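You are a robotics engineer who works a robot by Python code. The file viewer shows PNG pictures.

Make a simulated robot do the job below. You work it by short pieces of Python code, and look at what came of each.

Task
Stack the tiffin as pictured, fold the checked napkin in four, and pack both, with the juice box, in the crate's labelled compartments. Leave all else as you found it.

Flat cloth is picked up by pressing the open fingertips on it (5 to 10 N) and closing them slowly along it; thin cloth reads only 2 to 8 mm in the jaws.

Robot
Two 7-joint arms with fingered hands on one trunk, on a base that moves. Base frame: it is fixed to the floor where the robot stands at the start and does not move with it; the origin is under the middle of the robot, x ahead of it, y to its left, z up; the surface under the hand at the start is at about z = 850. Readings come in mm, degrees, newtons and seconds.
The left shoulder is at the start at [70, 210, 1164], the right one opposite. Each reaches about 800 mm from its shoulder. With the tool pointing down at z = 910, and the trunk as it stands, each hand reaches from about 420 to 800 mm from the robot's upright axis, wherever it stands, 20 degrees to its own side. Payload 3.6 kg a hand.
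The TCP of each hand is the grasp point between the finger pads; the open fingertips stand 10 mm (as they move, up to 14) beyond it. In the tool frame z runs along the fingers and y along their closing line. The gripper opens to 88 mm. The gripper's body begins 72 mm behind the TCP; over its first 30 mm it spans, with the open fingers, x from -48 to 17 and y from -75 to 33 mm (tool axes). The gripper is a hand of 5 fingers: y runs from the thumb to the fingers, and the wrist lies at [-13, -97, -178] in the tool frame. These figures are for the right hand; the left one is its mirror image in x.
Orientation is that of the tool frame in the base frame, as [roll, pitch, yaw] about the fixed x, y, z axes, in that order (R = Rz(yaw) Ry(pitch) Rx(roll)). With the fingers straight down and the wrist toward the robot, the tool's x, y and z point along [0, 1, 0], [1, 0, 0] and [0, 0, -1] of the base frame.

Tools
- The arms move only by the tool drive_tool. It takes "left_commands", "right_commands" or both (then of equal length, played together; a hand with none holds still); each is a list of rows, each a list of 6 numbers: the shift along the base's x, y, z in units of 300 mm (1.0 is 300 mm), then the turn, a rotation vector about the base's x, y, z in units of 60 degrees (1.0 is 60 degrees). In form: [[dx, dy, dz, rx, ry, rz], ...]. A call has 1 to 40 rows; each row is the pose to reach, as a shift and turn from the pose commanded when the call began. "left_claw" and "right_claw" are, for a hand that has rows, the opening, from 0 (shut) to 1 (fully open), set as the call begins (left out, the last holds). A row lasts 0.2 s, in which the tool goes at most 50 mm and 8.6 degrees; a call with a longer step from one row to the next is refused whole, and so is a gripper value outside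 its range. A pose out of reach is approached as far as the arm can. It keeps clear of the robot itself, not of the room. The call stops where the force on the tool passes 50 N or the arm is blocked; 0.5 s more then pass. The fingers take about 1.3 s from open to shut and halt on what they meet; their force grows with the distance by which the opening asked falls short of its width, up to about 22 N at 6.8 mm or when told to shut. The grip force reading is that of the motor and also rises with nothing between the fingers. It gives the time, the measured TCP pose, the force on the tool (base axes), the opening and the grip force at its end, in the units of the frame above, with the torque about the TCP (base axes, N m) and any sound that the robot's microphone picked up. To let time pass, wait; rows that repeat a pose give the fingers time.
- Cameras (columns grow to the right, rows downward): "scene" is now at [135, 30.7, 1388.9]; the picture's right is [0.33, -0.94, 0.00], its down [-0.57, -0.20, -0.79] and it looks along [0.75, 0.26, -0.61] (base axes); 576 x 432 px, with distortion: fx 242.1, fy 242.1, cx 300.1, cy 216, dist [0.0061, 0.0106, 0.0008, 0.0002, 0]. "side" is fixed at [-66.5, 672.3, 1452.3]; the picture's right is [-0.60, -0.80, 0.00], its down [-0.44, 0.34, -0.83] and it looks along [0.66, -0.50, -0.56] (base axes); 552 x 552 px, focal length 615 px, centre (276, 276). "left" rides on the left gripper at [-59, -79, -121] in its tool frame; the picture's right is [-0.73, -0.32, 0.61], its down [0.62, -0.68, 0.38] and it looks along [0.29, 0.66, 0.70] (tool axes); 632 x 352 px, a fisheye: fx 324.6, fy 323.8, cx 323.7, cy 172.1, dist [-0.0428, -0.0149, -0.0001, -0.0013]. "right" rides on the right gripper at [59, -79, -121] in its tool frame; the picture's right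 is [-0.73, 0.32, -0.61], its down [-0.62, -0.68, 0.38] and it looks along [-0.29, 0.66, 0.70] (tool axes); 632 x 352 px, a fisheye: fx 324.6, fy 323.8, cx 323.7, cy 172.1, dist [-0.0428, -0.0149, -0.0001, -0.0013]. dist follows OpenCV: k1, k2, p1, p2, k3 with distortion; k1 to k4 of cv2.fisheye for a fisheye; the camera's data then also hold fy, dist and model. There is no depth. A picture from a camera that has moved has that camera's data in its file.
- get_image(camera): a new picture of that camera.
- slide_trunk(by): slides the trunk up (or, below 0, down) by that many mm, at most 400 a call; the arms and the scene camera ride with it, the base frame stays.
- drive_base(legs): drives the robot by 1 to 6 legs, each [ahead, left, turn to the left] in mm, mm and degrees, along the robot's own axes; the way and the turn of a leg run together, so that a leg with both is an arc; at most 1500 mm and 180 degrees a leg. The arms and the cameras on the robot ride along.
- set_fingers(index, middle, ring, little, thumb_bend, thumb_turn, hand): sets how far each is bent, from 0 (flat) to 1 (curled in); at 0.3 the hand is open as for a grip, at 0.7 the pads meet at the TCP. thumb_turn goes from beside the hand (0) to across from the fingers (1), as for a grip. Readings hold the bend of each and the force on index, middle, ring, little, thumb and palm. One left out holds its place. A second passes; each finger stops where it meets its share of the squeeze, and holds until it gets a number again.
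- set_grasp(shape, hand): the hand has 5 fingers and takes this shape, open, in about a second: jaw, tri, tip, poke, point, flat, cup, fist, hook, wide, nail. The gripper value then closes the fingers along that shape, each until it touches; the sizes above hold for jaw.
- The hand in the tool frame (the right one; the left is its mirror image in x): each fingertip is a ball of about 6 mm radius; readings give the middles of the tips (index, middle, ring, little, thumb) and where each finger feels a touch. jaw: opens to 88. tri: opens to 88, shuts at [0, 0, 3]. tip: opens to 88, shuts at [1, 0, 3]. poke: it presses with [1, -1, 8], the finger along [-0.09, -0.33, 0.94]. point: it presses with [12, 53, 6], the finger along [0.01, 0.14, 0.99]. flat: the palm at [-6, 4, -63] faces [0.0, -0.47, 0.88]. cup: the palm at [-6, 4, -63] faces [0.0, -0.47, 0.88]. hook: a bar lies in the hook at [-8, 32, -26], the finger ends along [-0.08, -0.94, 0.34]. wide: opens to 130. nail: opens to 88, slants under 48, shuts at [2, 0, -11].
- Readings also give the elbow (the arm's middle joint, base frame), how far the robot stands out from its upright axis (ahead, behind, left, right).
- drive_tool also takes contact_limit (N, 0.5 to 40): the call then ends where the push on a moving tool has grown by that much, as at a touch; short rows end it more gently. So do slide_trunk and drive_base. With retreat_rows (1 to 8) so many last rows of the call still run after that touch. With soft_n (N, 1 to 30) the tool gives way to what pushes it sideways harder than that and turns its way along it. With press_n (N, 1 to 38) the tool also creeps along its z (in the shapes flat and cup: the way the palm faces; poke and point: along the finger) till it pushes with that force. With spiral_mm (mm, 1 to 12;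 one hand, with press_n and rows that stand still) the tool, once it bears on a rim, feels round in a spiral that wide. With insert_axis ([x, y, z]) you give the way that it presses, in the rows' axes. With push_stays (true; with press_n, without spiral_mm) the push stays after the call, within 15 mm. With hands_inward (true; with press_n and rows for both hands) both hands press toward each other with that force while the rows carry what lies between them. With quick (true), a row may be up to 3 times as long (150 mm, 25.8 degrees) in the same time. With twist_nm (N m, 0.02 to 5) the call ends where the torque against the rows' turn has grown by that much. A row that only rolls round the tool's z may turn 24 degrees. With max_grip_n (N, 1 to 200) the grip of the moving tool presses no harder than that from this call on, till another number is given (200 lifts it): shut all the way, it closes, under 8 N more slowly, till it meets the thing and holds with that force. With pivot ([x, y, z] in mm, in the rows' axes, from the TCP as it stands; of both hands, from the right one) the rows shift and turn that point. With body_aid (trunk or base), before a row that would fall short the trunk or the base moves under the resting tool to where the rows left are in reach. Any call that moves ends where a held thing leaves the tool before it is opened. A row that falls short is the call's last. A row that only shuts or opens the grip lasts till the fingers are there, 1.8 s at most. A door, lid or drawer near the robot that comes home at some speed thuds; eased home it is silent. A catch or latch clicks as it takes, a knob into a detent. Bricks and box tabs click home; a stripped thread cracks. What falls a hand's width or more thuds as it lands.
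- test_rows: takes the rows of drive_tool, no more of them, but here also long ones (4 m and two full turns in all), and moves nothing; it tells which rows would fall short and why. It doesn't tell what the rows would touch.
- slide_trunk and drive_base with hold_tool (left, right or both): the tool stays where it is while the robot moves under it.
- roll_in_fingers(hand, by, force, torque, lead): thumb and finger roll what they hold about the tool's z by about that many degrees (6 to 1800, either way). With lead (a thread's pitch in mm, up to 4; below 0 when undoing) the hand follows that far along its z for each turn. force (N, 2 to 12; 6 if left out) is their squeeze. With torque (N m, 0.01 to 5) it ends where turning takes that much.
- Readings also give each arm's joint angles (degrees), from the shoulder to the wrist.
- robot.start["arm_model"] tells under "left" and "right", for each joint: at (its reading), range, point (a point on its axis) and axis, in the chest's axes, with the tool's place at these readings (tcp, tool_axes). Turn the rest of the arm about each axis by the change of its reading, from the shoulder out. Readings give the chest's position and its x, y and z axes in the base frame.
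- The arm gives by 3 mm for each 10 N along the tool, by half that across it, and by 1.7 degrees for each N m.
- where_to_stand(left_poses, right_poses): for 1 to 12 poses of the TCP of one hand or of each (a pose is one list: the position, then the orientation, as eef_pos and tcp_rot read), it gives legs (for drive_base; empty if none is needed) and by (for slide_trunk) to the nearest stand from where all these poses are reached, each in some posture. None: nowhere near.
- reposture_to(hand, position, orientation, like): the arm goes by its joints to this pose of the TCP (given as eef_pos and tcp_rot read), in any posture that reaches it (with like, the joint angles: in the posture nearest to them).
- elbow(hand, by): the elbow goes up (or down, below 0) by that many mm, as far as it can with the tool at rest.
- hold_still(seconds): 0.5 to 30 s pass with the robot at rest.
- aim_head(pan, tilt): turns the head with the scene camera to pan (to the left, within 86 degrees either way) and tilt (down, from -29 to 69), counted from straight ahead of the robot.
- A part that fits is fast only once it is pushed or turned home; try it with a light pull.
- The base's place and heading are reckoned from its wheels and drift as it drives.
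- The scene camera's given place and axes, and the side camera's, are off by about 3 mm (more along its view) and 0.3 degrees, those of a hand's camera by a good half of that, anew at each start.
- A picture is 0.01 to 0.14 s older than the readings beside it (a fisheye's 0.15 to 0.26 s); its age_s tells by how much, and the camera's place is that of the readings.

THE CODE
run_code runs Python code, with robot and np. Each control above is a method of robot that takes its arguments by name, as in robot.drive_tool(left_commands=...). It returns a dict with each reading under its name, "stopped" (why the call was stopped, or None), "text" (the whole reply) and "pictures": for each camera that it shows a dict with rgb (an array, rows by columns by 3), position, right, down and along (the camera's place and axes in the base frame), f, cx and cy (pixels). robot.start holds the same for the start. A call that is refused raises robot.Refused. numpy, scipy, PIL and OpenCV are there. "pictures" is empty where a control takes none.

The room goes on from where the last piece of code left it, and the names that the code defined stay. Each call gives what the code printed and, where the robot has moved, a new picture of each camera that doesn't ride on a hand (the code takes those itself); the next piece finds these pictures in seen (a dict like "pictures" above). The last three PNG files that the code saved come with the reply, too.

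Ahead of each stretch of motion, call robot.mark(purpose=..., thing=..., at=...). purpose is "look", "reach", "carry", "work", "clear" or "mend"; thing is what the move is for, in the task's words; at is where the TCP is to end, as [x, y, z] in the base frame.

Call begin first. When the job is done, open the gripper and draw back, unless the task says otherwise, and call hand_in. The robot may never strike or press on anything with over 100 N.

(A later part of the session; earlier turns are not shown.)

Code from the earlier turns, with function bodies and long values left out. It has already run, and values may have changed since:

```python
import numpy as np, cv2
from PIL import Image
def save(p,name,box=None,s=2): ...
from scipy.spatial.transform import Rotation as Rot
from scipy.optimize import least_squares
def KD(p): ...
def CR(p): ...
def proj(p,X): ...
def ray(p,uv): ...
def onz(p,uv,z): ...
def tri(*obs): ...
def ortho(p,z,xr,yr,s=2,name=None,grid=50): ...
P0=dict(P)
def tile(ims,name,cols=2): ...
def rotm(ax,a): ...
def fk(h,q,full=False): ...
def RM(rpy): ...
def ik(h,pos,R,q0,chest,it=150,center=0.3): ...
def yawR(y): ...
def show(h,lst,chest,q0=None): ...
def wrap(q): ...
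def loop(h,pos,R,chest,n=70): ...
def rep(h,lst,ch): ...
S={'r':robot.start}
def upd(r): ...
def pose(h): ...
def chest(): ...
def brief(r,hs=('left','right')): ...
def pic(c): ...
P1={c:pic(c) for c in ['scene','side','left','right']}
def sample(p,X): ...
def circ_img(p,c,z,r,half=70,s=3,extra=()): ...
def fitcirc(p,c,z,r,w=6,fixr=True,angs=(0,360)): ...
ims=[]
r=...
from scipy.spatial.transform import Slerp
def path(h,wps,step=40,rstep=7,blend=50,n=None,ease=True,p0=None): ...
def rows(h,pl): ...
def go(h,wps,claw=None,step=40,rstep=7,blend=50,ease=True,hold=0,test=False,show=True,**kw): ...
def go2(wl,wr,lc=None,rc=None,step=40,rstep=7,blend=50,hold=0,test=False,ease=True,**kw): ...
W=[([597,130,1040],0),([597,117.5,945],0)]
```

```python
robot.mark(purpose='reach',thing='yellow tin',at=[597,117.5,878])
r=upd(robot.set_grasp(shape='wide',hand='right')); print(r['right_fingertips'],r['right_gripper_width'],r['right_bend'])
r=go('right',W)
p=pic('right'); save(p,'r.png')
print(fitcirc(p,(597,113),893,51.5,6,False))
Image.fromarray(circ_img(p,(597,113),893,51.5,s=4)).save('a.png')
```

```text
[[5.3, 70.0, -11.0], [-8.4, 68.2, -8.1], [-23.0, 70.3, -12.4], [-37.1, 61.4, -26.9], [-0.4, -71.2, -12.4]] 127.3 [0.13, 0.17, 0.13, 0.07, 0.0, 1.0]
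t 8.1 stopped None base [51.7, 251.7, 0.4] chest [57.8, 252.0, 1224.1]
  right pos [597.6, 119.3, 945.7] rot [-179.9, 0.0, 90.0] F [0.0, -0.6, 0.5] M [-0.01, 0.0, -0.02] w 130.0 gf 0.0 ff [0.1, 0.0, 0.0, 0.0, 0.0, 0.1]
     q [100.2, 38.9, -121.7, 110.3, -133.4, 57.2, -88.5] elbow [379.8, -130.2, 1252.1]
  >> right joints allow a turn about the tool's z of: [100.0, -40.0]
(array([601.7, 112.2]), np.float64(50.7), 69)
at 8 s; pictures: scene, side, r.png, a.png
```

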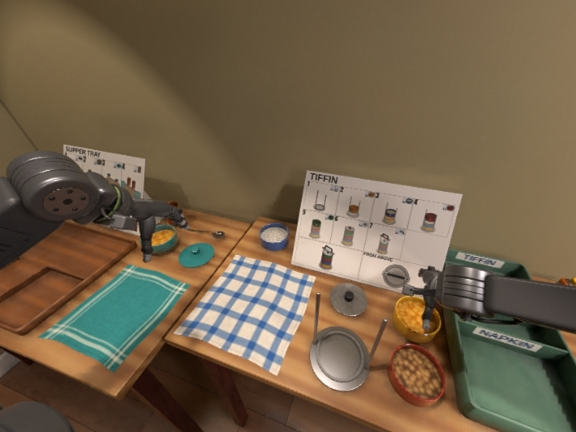

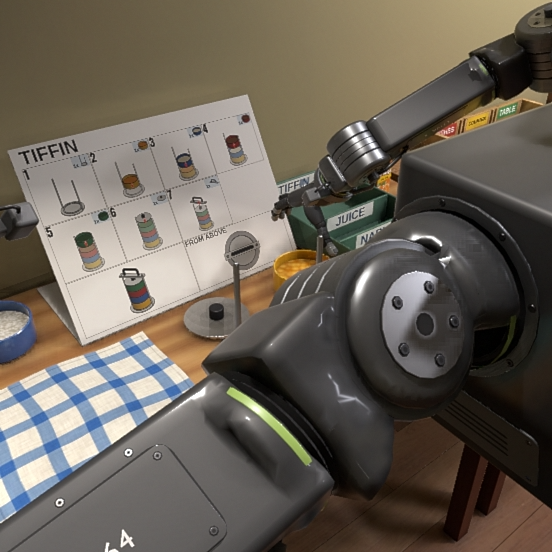

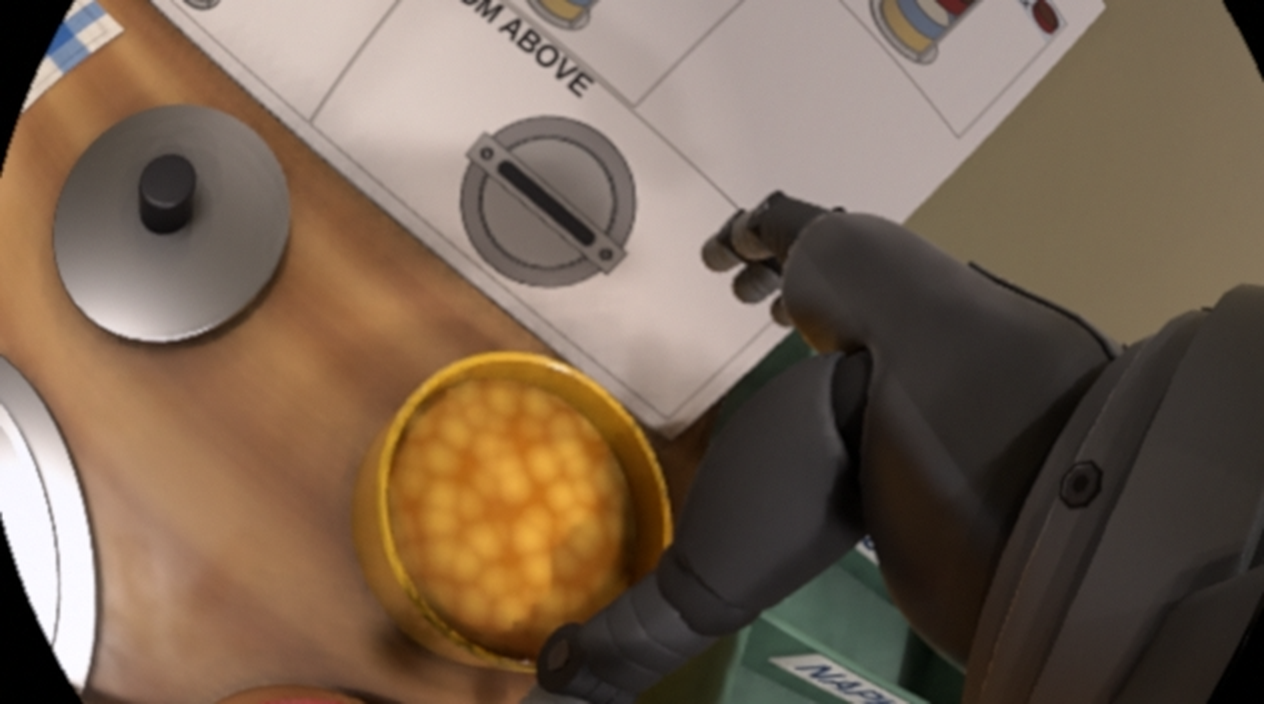

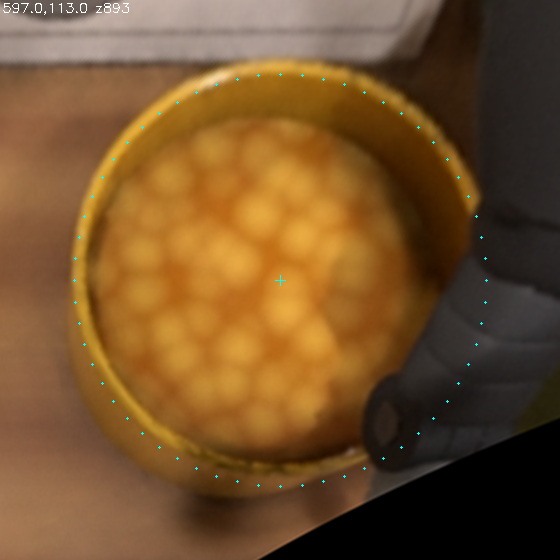

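```python
p=pic('right'); PY=p
for z in (891,893,895): print(z,fitcirc(p,(601,113),z,51.5,4,False))
print('lid',fitcirc(p,(611,282),855,52,7,False))
print('frame',fitcirc(p,(455,275),855,68.7,7,True))
ortho(p,850,(400,720),(30,420),3,'a.png',grid=20);
print(p['position'])
```

```text
891 (array([602.6, 111.4]), np.float64(51.3), 69)
893 (array([601.7, 112.2]), np.float64(50.7), 67)
895 (array([600.7, 112.9]), np.float64(50.2), 73)
lid (array([613.1, 283.2]), np.float64(52.8), 111)
frame (array([457.4, 274.7]), 68.7, 36)
[ 518.4  175.8 1067.1]
at 8 s; pictures: a.png
```

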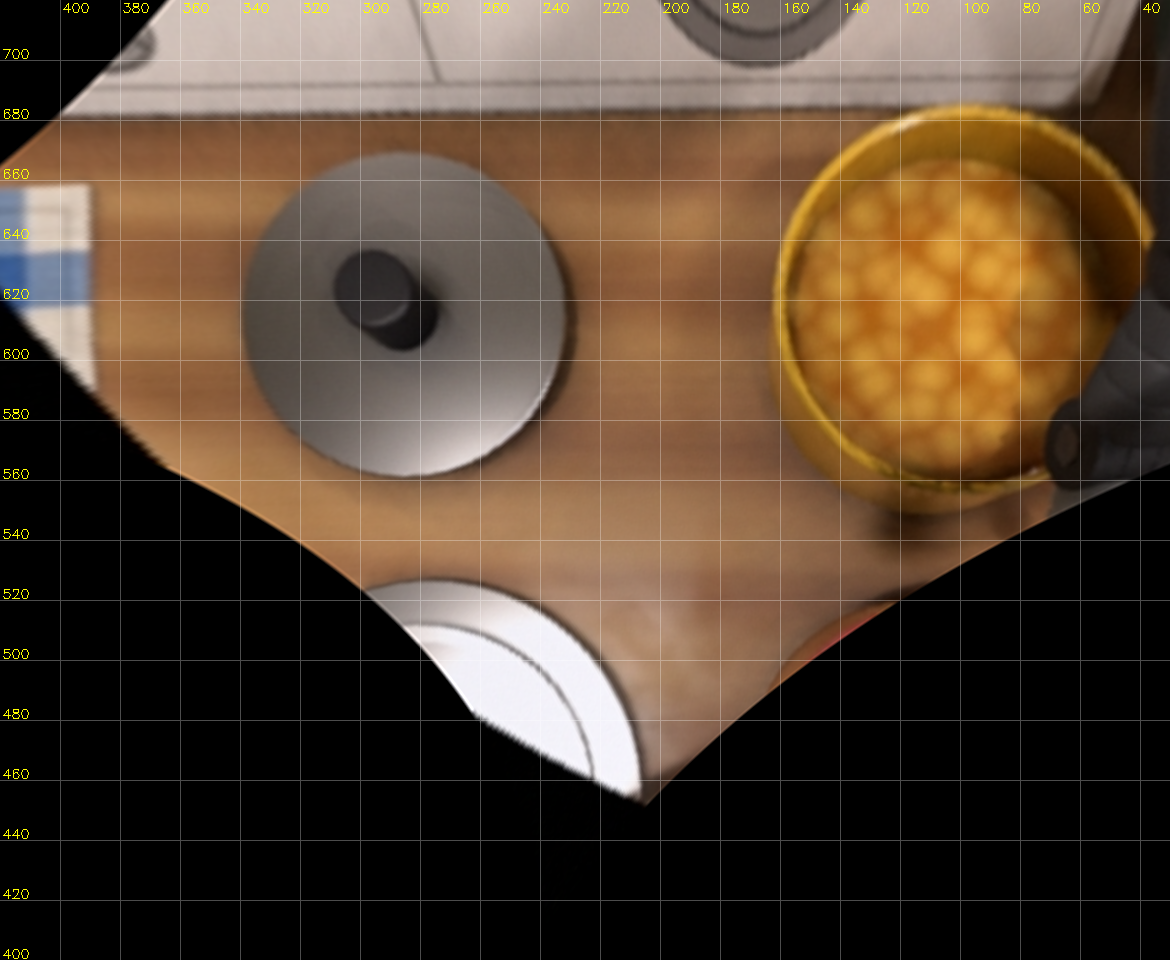

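```python
def tips(h):
    p,R=pose(h); return p+np.array(S['r'][h+'_fingertips'])@R.T
def grip(h,v,n=1,**kw):
    r=robot.drive_tool(**{h+'_commands':[[0]*6]*n,h+'_claw':v},**kw); brief(r,(h,)); print('  tips',r[h+'_fingertips'], 'bend',r[h+'_bend']); 
    print({k:v for k,v in r.items() if 'touch' in k}); return r
go('right',[([600,117.5,876],0)],step=25)
r=grip('right',0.68)
p=pic('right'); save(p,'r.png')
print(r['text'])
```

```text
t 9.5 stopped None base [51.7, 251.7, 0.4] chest [57.3, 252.3, 1226.5]
  right pos [598.1, 114.9, 876.4] rot [-179.8, 0.0, 90.0] F [-0.9, 0.2, 2.9] M [0.01, 0.11, 0.01] w 130.0 gf 0.0 ff [0.0, 0.1, 0.0, 0.0, 2.3, 0.0]
     q [91.1, 35.9, -123.8, 103.8, -142.7, 53.1, -83.3] elbow [392.1, -118.0, 1214.9]
  >> right joints allow a turn about the tool's z of: [100.0, -40.0]
t 10.7 stopped None base [51.7, 251.7, 0.4] chest [57.1, 252.3, 1226.4]
  right pos [598.9, 115.6, 878.5] rot [-179.7, 0.0, 90.0] F [-0.9, -0.5, 4.5] M [-0.02, 0.25, -0.01] w 117.2 gf 5.1 ff [2.2, 0.0, 0.0, 0.0, 5.5, 0.0]
     q [91.3, 35.9, -123.7, 103.6, -142.2, 53.1, -83.6] elbow [386.9, -116.2, 1215.1]
  >> right joints allow a turn about the tool's z of: [100.0, -40.0]
  tips [[4.7, 57.3, -2.6], [-9.0, 57.2, -1.9], [-22.4, 53.4, -1.5], [-36.3, 50.9, -18.2], [-0.2, -66.5, -10.0]] bend [0.25, 0.25, 0.27, 0.26, 0.0, 1.0]
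{'right_touch': [[6.8, 50.3, -16.4], None, None, None, [-0.2, -51.3, -16.5]]}
t: 10.7
left_eef_pos: [438.8, 651.0, 1110.1]
left_tcp_rot: [-179.9, 0.1, 90.4]
left_contact_force: [0.3, 0.1, -0.3]
left_mean force: [-0.28, -0.33, 0.06]
left_moment: [0.02, -0.01, 0.02]
left_gripper_width: 87.7
left_grip_force: 0.0
left_shape: jaw
left_bend: [0.3, 0.3, 0.3, 0.3, 0.3, 0.97]
left_finger forces: [0.1, 0.1, 0.0, 0.1, 0.0, 0.0]
left_fingertips: [[-4.9, 49.8, 2.5], [8.4, 50.5, 3.2], [22.9, 50.3, 0.1], [36.4, 48.2, -15.7], [0.3, -49.7, 0.2]]
left_joint angles: [-39.3, 73.6, 61.4, 130.8, 76.9, -80.9, 26.5]
left_elbow: [92.8, 763.9, 1166.8]
right_eef_pos: [598.9, 115.6, 878.5]
right_tcp_rot: [-179.7, 0.0, 90.0]
right_contact_force: [-0.9, -0.5, 4.5]
right_mean force: [0.07, 0.22, 3.76]
right_moment: [-0.02, 0.25, -0.01]
right_gripper_width: 117.2
right_grip_force: 5.1
right_shape: wide
right_bend: [0.25, 0.25, 0.27, 0.26, 0.0, 1.0]
right_finger forces: [2.2, 0.0, 0.0, 0.0, 5.5, 0.0]
right_fingertips: [[4.7, 57.3, -2.6], [-9.0, 57.2, -1.9], [-22.4, 53.4, -1.5], [-36.3, 50.9, -18.2], [-0.2, -66.5, -10.0]]
right_touch: [[6.8, 50.3, -16.4], -, -, -, [-0.2, -51.3, -16.5]]
right_joint angles: [91.3, 35.9, -123.7, 103.6, -142.2, 53.1, -83.6]
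right_elbow: [386.9, -116.2, 1215.1]
right joints allow a turn about the tool's z of: [100.0, -40.0]
trunk travel left (down, up): [-761.0, 179.0]
robot x, y, heading: [51.7, 251.7, 0.4]
stands out: [613.0, 267.0, 581.0, 445.0]
chest position: [57.1, 252.3, 1226.4]
chest axes: [[1.0, 0.007, -0.0014], [-0.007, 1.0, -0.001], [0.0014, 0.0011, 1.0]]
head pan, tilt: [19.1, 37.3]
at 11 s; pictures: scene, side, r.png
```

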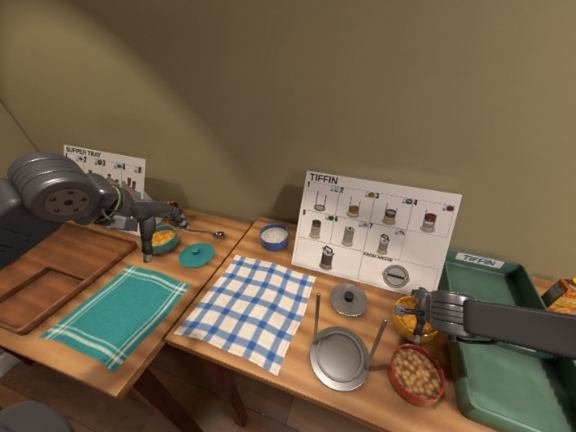

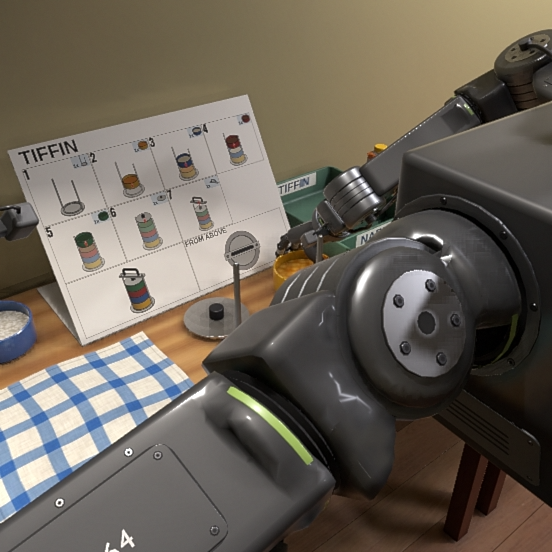

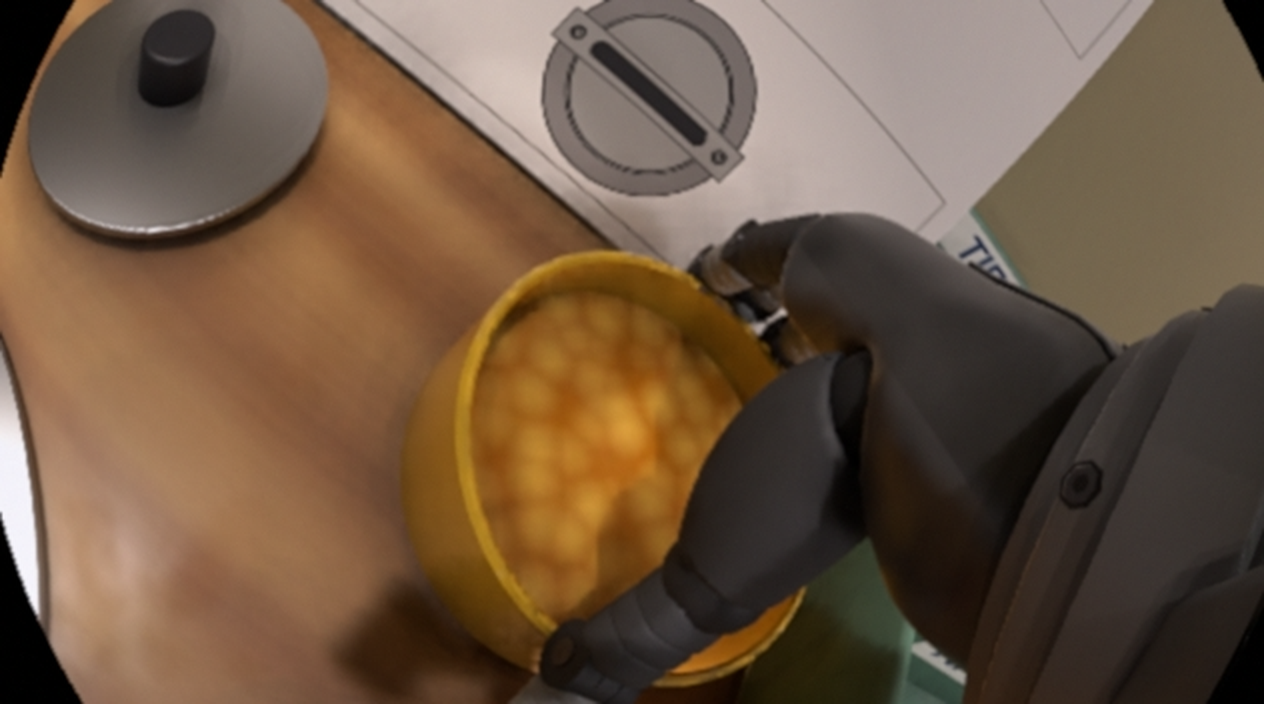

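```python
PG=pic('right')
def toolcam(p,h,rd):
    pos=np.array(rd[h+'_eef_pos']); R=RM(rd[h+'_tcp_rot']); q=dict(p)
    q['position']=R.T@(p['position']-pos)
    for k in ('right','down','along'): q[k]=R.T@p[k]
    return q
def planeview(p,x,yr,zr,s=4):
    ys=np.arange(yr[0],yr[1],1/s); zs=np.arange(zr[0],zr[1],1/s); Y,Z=np.meshgrid(ys,zs)
    v,ok=sample(p,np.stack([np.full(Y.shape,float(x)),Y,Z],-1)); im=np.clip((np.clip(v,0,255)/255)**0.6*255,0,255).astype(np.uint8).copy()
    for y in range(yr[0],yr[1],10): cv2.line(im,(int((y-yr[0])*s),0),(int((y-yr[0])*s),im.shape[0]),(255,255,255) if y%50==0 else (120,160,160),1)
    for z in range(zr[0],zr[1],10): cv2.line(im,(0,int((z-zr[0])*s)),(im.shape[1],int((z-zr[0])*s)),(255,255,255) if z%50==0 else (120,160,160),1)
    return im
tR=toolcam(PG,'right',S['r'])
def withrgb(t,p): q=dict(t); q['rgb']=p['rgb']; return q
sc=toolcam(P0['scene'],'left',robot.start)
tile([planeview(withrgb(tR,P1['right']),0,(-90,90),(-100,20)),planeview(withrgb(tR,PY),0,(-90,90),(-100,20)),planeview(tR,0,(-90,90),(-100,20)),planeview(sc,0,(-90,90),(-100,20))],'a.png',2)
print(tR['position'])
```

```text
[  60.2         -79.42985347 -120.08575427]
at 11 s; pictures: a.png
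```

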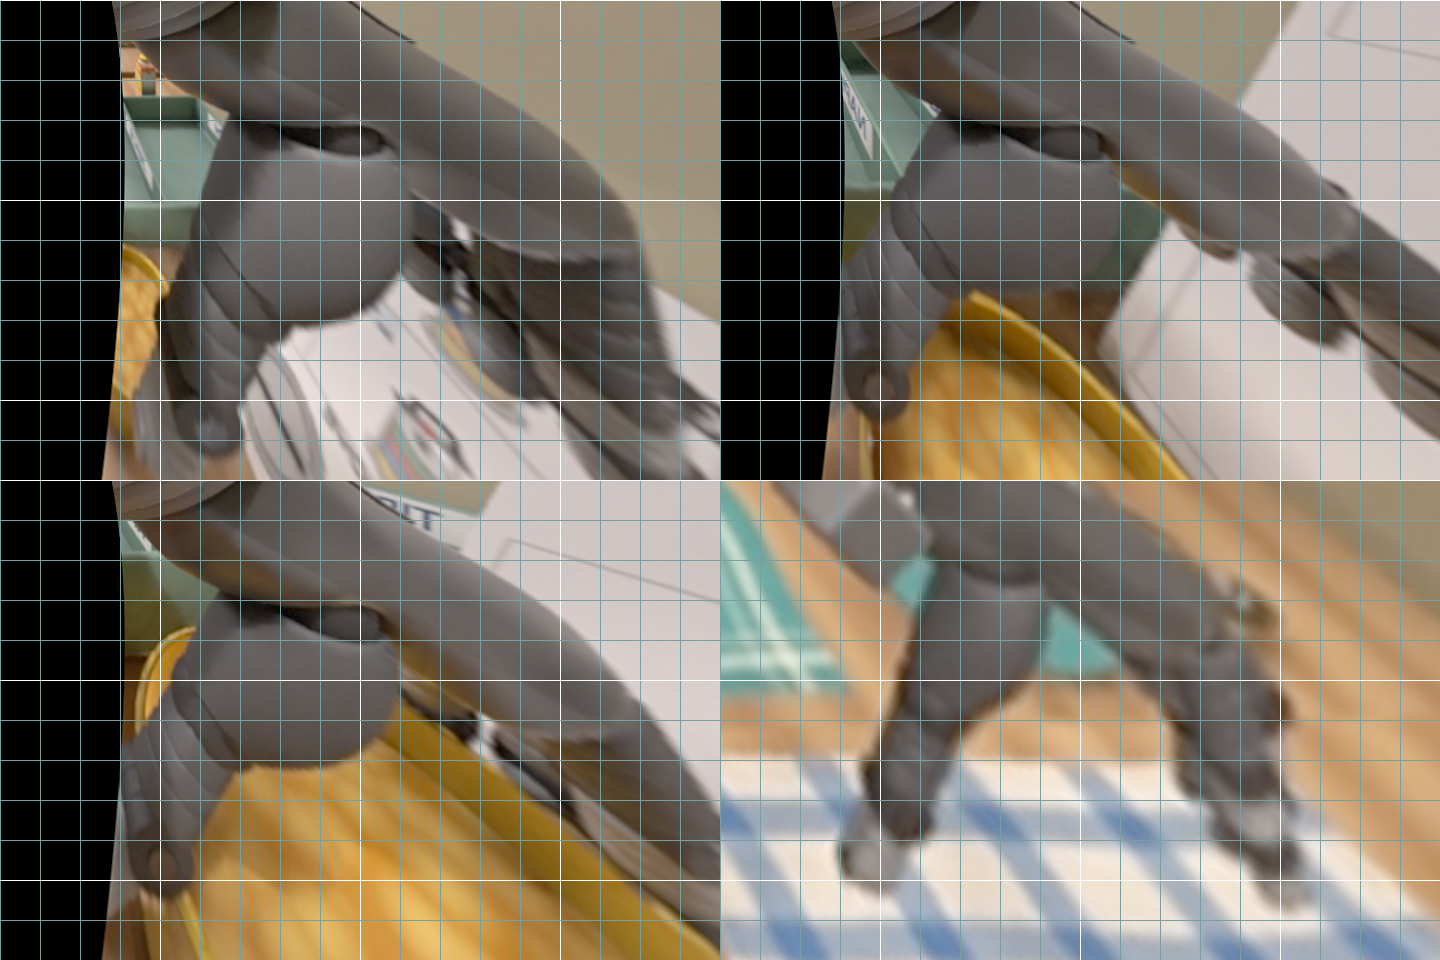

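```python
robot.mark(purpose='mend',thing='yellow tin',at=[592,117.5,882])
p0,_=pose('right')
go('right',[([591,117.0,883],0)],claw=1.0,step=4,ease=False)
def fing(h,**kw):
    r=robot.set_fingers(hand=h,**kw); brief(r,(h,)); print('  tips',r[h+'_fingertips'],'bend',r[h+'_bend'],'touch',r.get(h+'_touch')); return r
robot.mark(purpose='reach',thing='yellow tin',at=[592,117.5,882])
r=fing('right',index=0.5,middle=0.5,ring=0.5,thumb_bend=0.55)
p=pic('right'); save(p,'r.png')
```

```text
t 11.9 stopped None base [51.7, 251.7, 0.4] chest [57.1, 251.5, 1225.6]
  right pos [591.3, 116.0, 880.0] rot [179.9, -0.1, 90.1] F [-0.2, 1.1, 0.8] M [0.01, -0.01, -0.01] w 129.7 gf 0.1 ff [0.1, 0.0, 0.0, 0.0, 0.6, 0.0]
     q [91.3, 36.7, -123.7, 106.1, -143.9, 54.6, -82.1] elbow [387.2, -121.9, 1217.0]
  >> right joints allow a turn about the tool's z of: [110.0, -40.0]
t 13.4 stopped None base [51.7, 251.8, 0.4] chest [57.0, 251.6, 1227.3]
  right pos [590.0, 116.4, 880.8] rot [179.5, -0.2, 90.0] F [-1.2, -0.4, 0.9] M [0.01, -0.13, 0.01] w 96.9 gf 25.0 ff [7.8, 7.8, 9.1, 0.1, 25.6, 0.1]
     q [91.3, 36.8, -123.6, 106.1, -144.2, 54.6, -82.0] elbow [387.2, -121.9, 1217.0]
  tips [[6.2, 58.5, -2.6], [-9.9, 57.9, -1.7], [-24.9, 53.6, -2.5], [-37.5, 64.8, -31.8], [-6.4, -51.5, -1.3]] bend [0.24, 0.25, 0.28, 0.0, 0.0, 1.0] touch [[7.4, 53.5, -13.0], [-8.7, 53.9, -2.2], [-23.8, 50.8, -3.0], None, [-5.1, -48.0, -14.0]]
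at 13 s; pictures: scene, side, r.png
```

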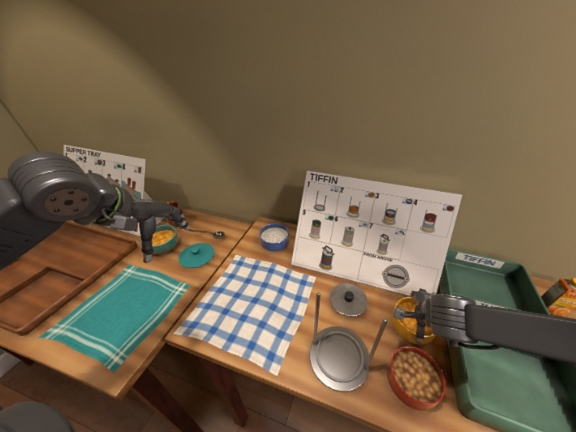

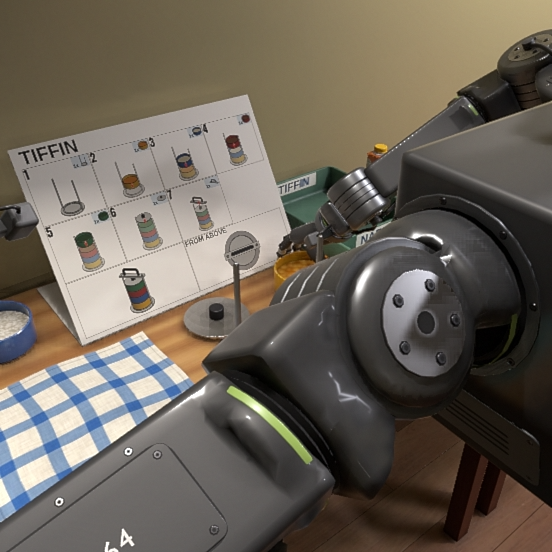

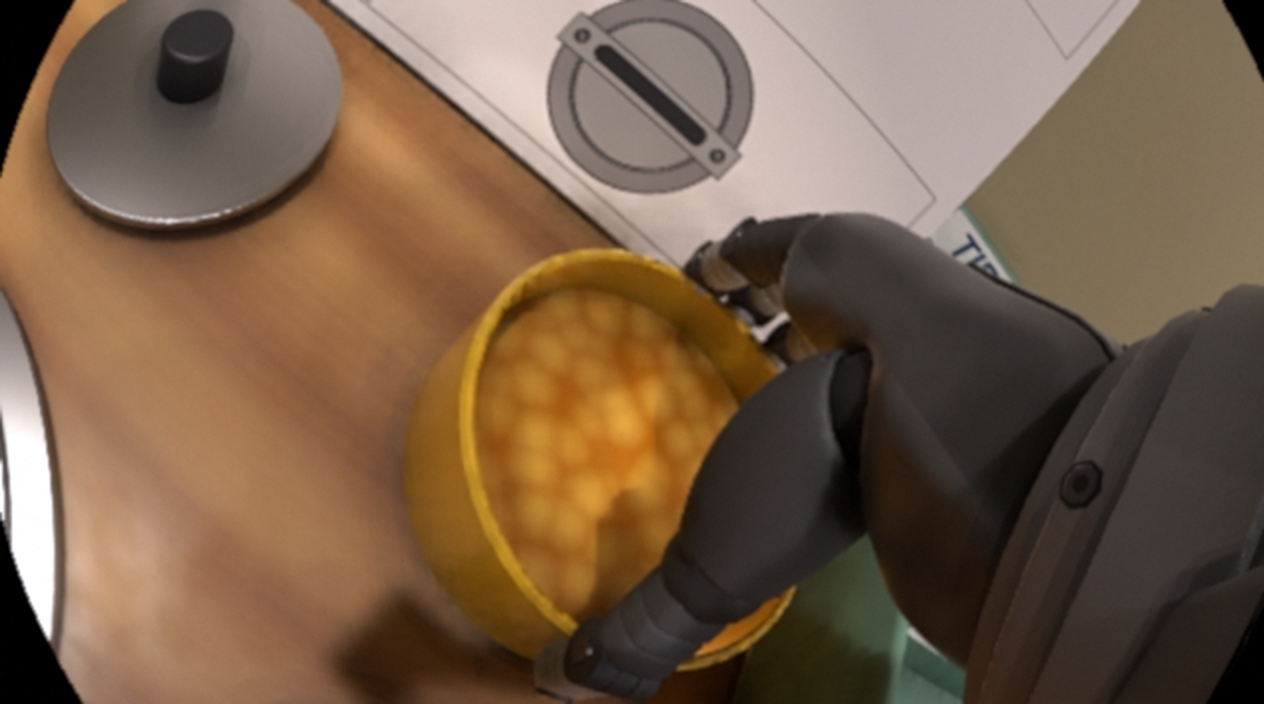

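```python
def fitrim(p,h,c0,z0,r=51.3,w=4,tilt=False):
    """outer rim circle of a held tin, in tool frame; returns centre"""
    t=toolcam(p,h,S['r']); F=np.diag([1,-1,-1.])  # flip so z is up
    q=dict(t)
    for k in ('position','right','down','along'): q[k]=F@t[k]
    return q
q=fitrim(p,'right',None,None)
for z in (12,14,16): print(z,fitcirc(q,(-4,-3),z,51.3,4,False))
im0=circ_img(q,(-4,-3),14,51.3,s=4)
robot.mark(purpose='carry',thing='yellow tin',at=[453,279,886])
go('right',[([590,117,925],0)],step=20)
r=S['r']; print(r['right_fingertips'],r['right_touch'])
p=pic('right'); q=fitrim(p,'right',None,None)
for z in (12,14,16): print(z,fitcirc(q,(-4,-3),z,51.3,4,False))
tile([im0,circ_img(q,(-4,-3),14,51.3,s=4)],'a.png')
```

```text
12 (array([-2.1, -5.9]), np.float64(51.2), 52)
14 (array([-2. , -3.8]), np.float64(50.7), 39)
16 (array([-2.8, -3.9]), np.float64(51.8), 54)
t 14.9 stopped None base [51.7, 251.7, 0.4] chest [57.2, 251.8, 1226.6]
  right pos [590.0, 118.7, 926.6] rot [-179.8, 0.1, 90.1] F [0.3, -0.2, -1.9] M [0.0, 0.01, 0.03] w 96.9 gf 24.5 ff [8.1, 7.7, 9.1, 0.0, 24.8, 0.1]
     q [97.3, 38.4, -122.1, 110.1, -136.8, 57.1, -86.3] elbow [379.7, -127.2, 1243.6]
  >> right joints allow a turn about the tool's z of: [100.0, -40.0]
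[[6.2, 58.5, -2.6], [-9.9, 57.9, -1.7], [-24.9, 53.6, -2.5], [-37.5, 64.8, -31.8], [-5.9, -51.5, -1.1]] [[7.0, 54.2, -12.0], [-8.8, 54.0, -1.8], [-25.3, 50.0, -4.0], None, [-4.9, -47.9, -14.0]]
12 (array([-2.1, -4.1]), np.float64(51.3), 72)
14 (array([-2.8, -3.6]), np.float64(49.9), 56)
16 (array([-1.8, -3.4]), np.float64(49.6), 68)
at 15 s; pictures: scene, side, a.png
```

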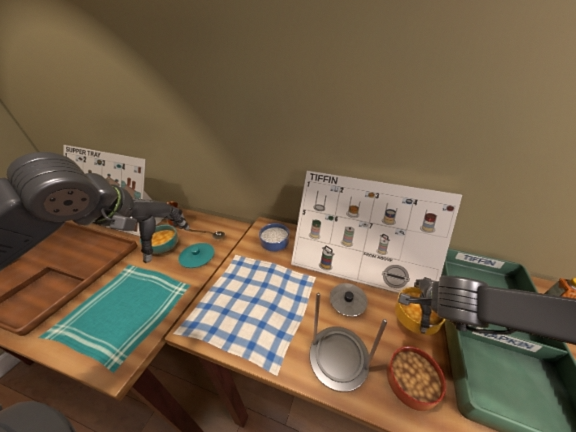

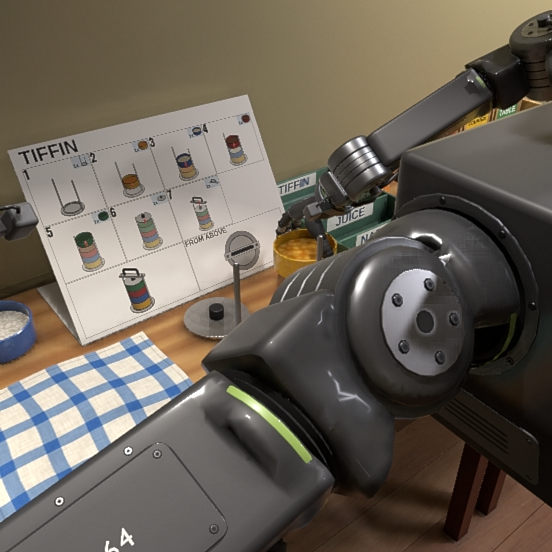

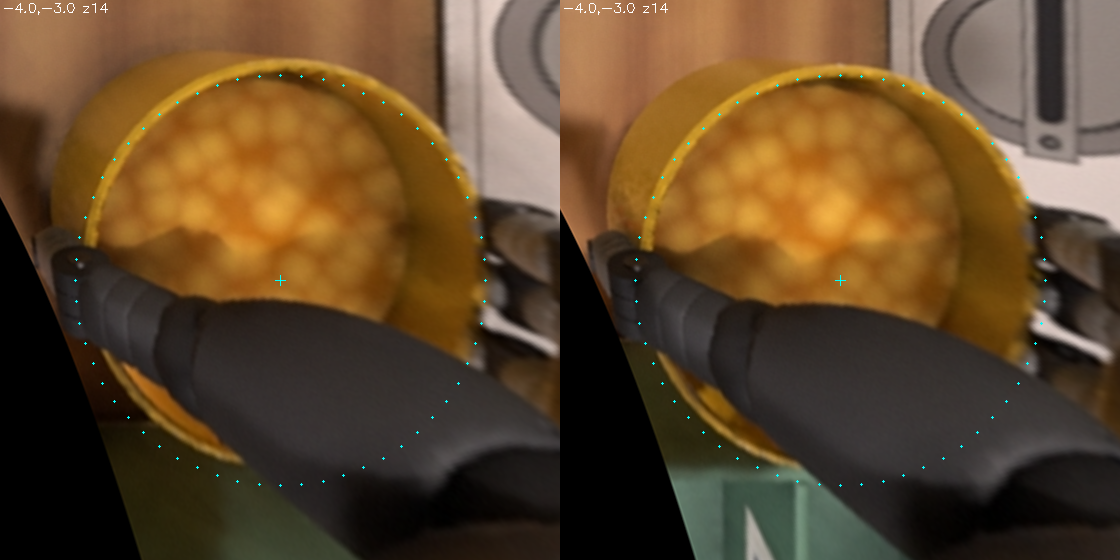

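```python
r=go('right',[([575,135,1100],0),([453.3,276.8,1104],-3)],step=32,blend=70)
p=pic('right'); save(p,'r.png'); PA=p
print(r['right_fingertips'],r['right_touch'])
q=fitrim(p,'right',None,None)
for z in (12,): print(z,fitcirc(q,(-2,-4),z,51.3,3,False))
print('lid',fitcirc(p,(612,282),855,52.5,6,False))
print('frame',fitcirc(p,(456,275),855,68.7,6,True))
```

```text
t 18.0 stopped None base [51.7, 251.7, 0.4] chest [56.5, 252.6, 1225.9]
  right pos [452.1, 276.9, 1100.9] rot [-179.9, 0.3, 87.0] F [0.0, 0.7, -2.1] M [-0.01, -0.01, -0.03] w 96.8 gf 24.0 ff [8.0, 7.2, 9.0, 0.0, 23.9, 0.0]
     q [133.1, 10.1, -114.1, 125.6, -97.9, 69.8, -61.8] elbow [360.7, 15.1, 1426.5]
  >> right joints allow a turn about the tool's z of: [60.0, -80.0]
[[7.5, 58.5, -2.6], [-9.9, 57.9, -1.7], [-24.9, 53.6, -2.5], [-37.5, 64.8, -31.8], [-5.9, -51.5, -1.1]] [[7.7, 53.8, -11.7], [-8.7, 53.8, -1.9], [-25.1, 49.7, -3.4], None, [-5.2, -47.2, -13.9]]
12 (array([-0.1, -4. ]), np.float64(51.0), 81)
lid (array([612.5, 281.8]), np.float64(53.4), 61)
frame (array([457.4, 276.2]), 68.7, 75)
at 18 s; pictures: scene, side, r.png
```

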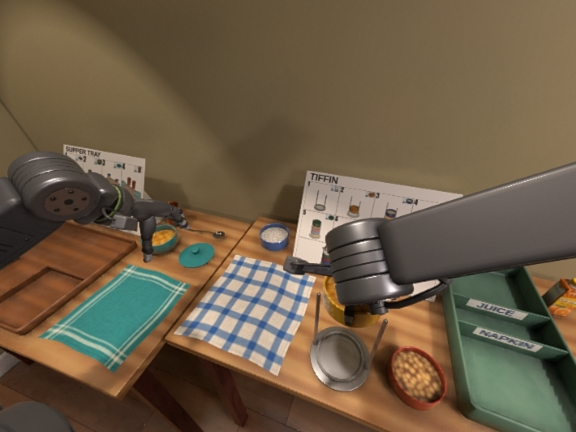

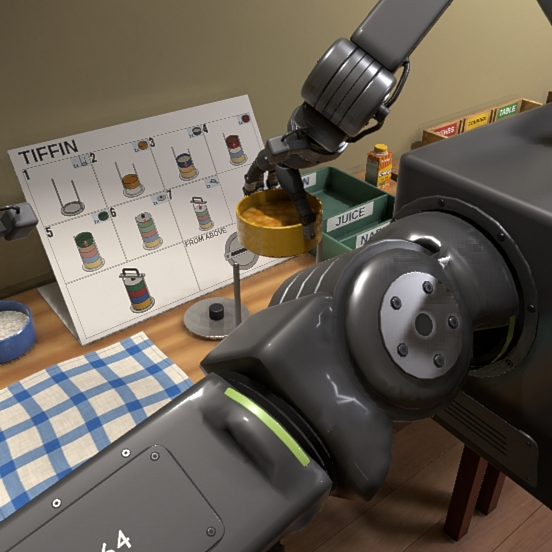

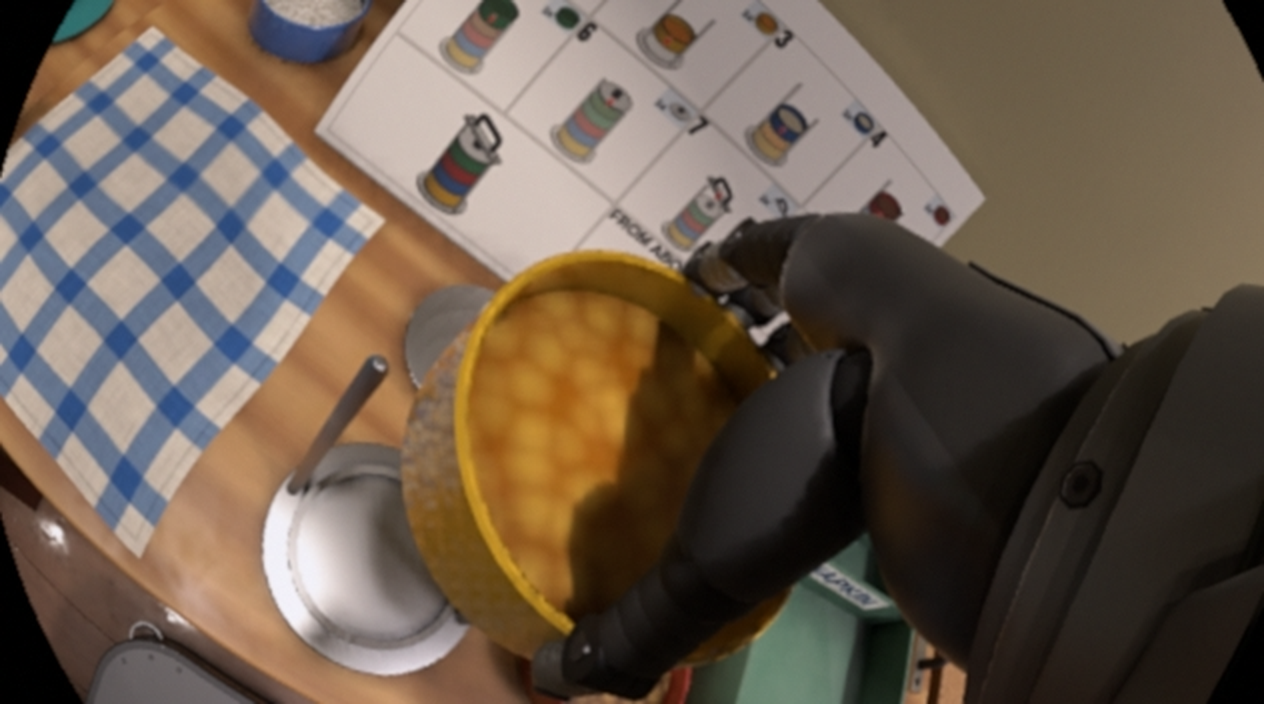

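```python
print(onz(PA,(378/2,365/2),1054), onz(PA,(295/2,487/2),856))
r=go('right',[([453.4,276.5,912],-3)],step=22)
p=pic('right'); save(p,'r.png'); PB=p
print(r['right_fingertips'],r['right_touch'])
q=fitrim(p,'right',None,None)
for z in (12,): print(z,fitcirc(q,(-1,-4),z,51.3,3,False))
print('lid',fitcirc(p,(612,282),855,52.5,6,False))
print('frame',fitcirc(p,(456,275),855,68.7,6,True))
tile([circ_img(p,(456.5,275.5),855,68.7,half=85,s=4,extra=(54,)),circ_img(PA,(456.5,275.5),855,68.7,half=85,s=4,extra=(54,))],'a.png')
```

```text
[[ 461.07426166  337.95340415 1054.        ]] [[464.48418993 336.8111664  856.        ]]
t 20.9 stopped None base [51.7, 251.8, 0.4] chest [56.7, 252.6, 1225.8]
  right pos [455.8, 276.7, 913.6] rot [179.9, -0.3, 86.5] F [0.1, -1.4, -3.2] M [-0.01, 0.03, 0.02] w 96.5 gf 24.1 ff [8.0, 7.1, 9.1, 0.0, 23.8, 0.0]
     q [107.1, -0.7, -131.3, 120.4, -129.2, 70.4, -40.7] elbow [424.4, 69.6, 1297.6]
  >> right joints allow a turn about the tool's z of: [360.0, -100.0]
[[7.5, 58.5, -2.6], [-9.9, 57.9, -1.7], [-26.3, 53.1, -3.8], [-37.5, 64.8, -31.8], [-5.9, -51.5, -1.1]] [[6.8, 53.8, -12.0], [-8.2, 53.6, -2.9], [-24.9, 49.9, -2.3], None, [-4.9, -47.5, -13.8]]
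12 (array([-1.4, -3.8]), np.float64(50.9), 72)
lid (array([614.7, 280.2]), np.float64(53.5), 60)
frame (array([458.4, 273.6]), 68.7, 48)
at 21 s; pictures: scene, side, r.png, a.png
```

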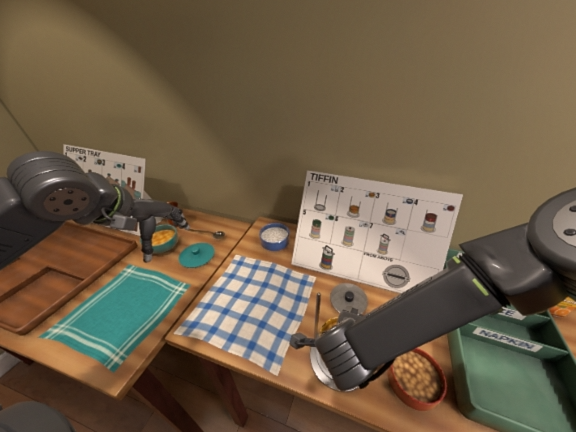

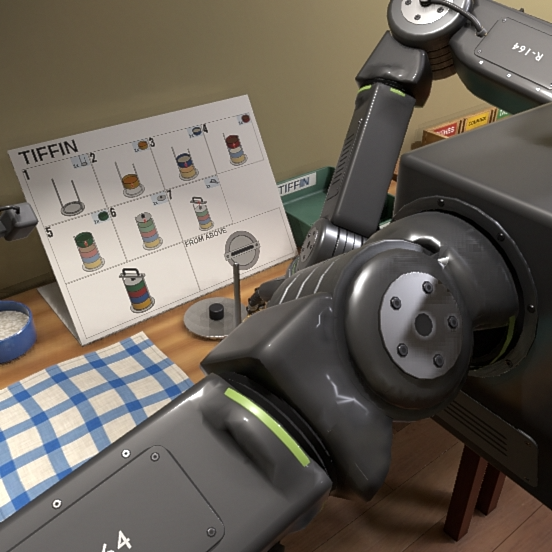

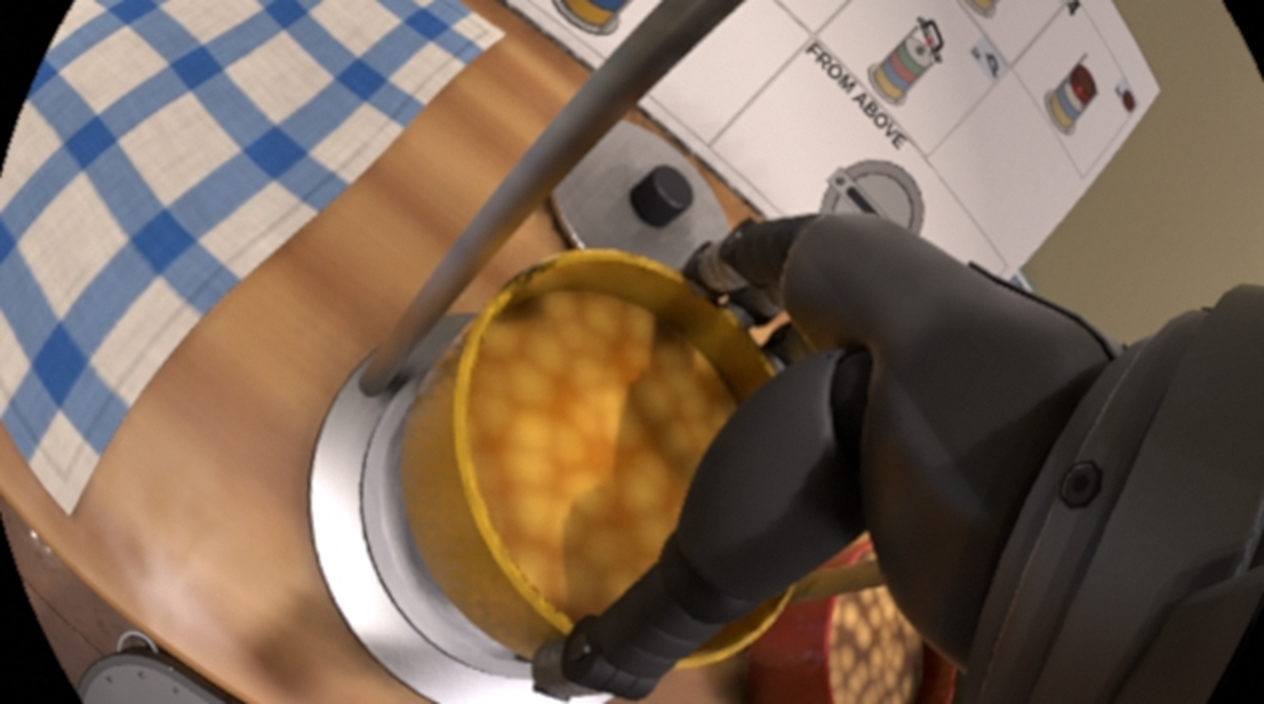

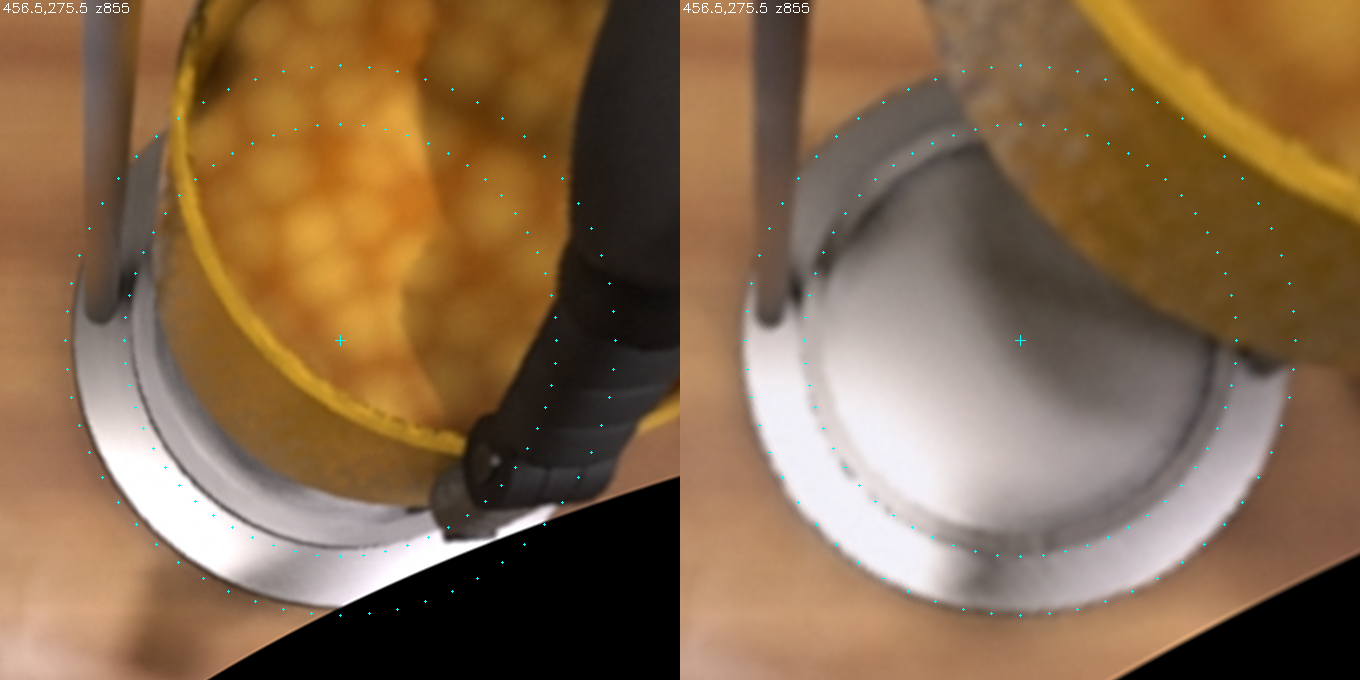

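```python
r=go('right',[([455.6,275.3,898],None),([455.6,275.3,878],None)],step=4,ease=False,contact_limit=5)
p=pic('right'); save(p,'r.png')
print(r['right_fingertips'],r['right_touch'])
q=fitrim(p,'right',None,None)
for z in (12,14): print(z,fitcirc(q,(-1,-4),z,51.3,3,False))
print('frame',fitcirc(p,(457,274),855,68.7,5,True))
```

```text
t 23.2 stopped stopped in row 9 (right hand): the force on the tool changed by as much as was asked; the commanded pose now lies on the row's line, as far along as the tool got base [51.7, 251.7, 0.4] chest [58.0, 252.9, 1226.5]
  right pos [455.3, 275.0, 889.5] rot [179.9, -0.3, 86.5] F [-0.2, 0.5, -2.6] M [-0.01, 0.03, 0.03] w 96.7 gf 24.3 ff [8.2, 7.1, 9.0, 0.0, 24.4, 0.0]
     q [100.6, 0.4, -131.6, 118.2, -133.9, 73.1, -41.5] elbow [434.2, 62.9, 1263.4]
  >> right joints allow a turn about the tool's z of: [360.0, -100.0] | stopped in row 9 (right hand): the force on the tool changed by as much as was asked; the commanded pose now lies on the row's line, as far along as the tool got
[[7.5, 58.5, -2.6], [-9.9, 57.9, -1.7], [-26.3, 53.1, -3.8], [-37.5, 64.8, -31.8], [-5.1, -53.1, -0.6]] [[6.2, 54.1, -11.1], [-8.5, 53.9, -1.8], [-25.0, 49.5, -3.2], None, [-3.7, -48.1, -13.4]]
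12 (array([-0.5, -2.4]), np.float64(51.2), 61)
14 (array([-0.4, -2.8]), np.float64(49.6), 71)
frame (array([457.8, 273.2]), 68.7, 57)
at 23 s; pictures: scene, side, r.png
```

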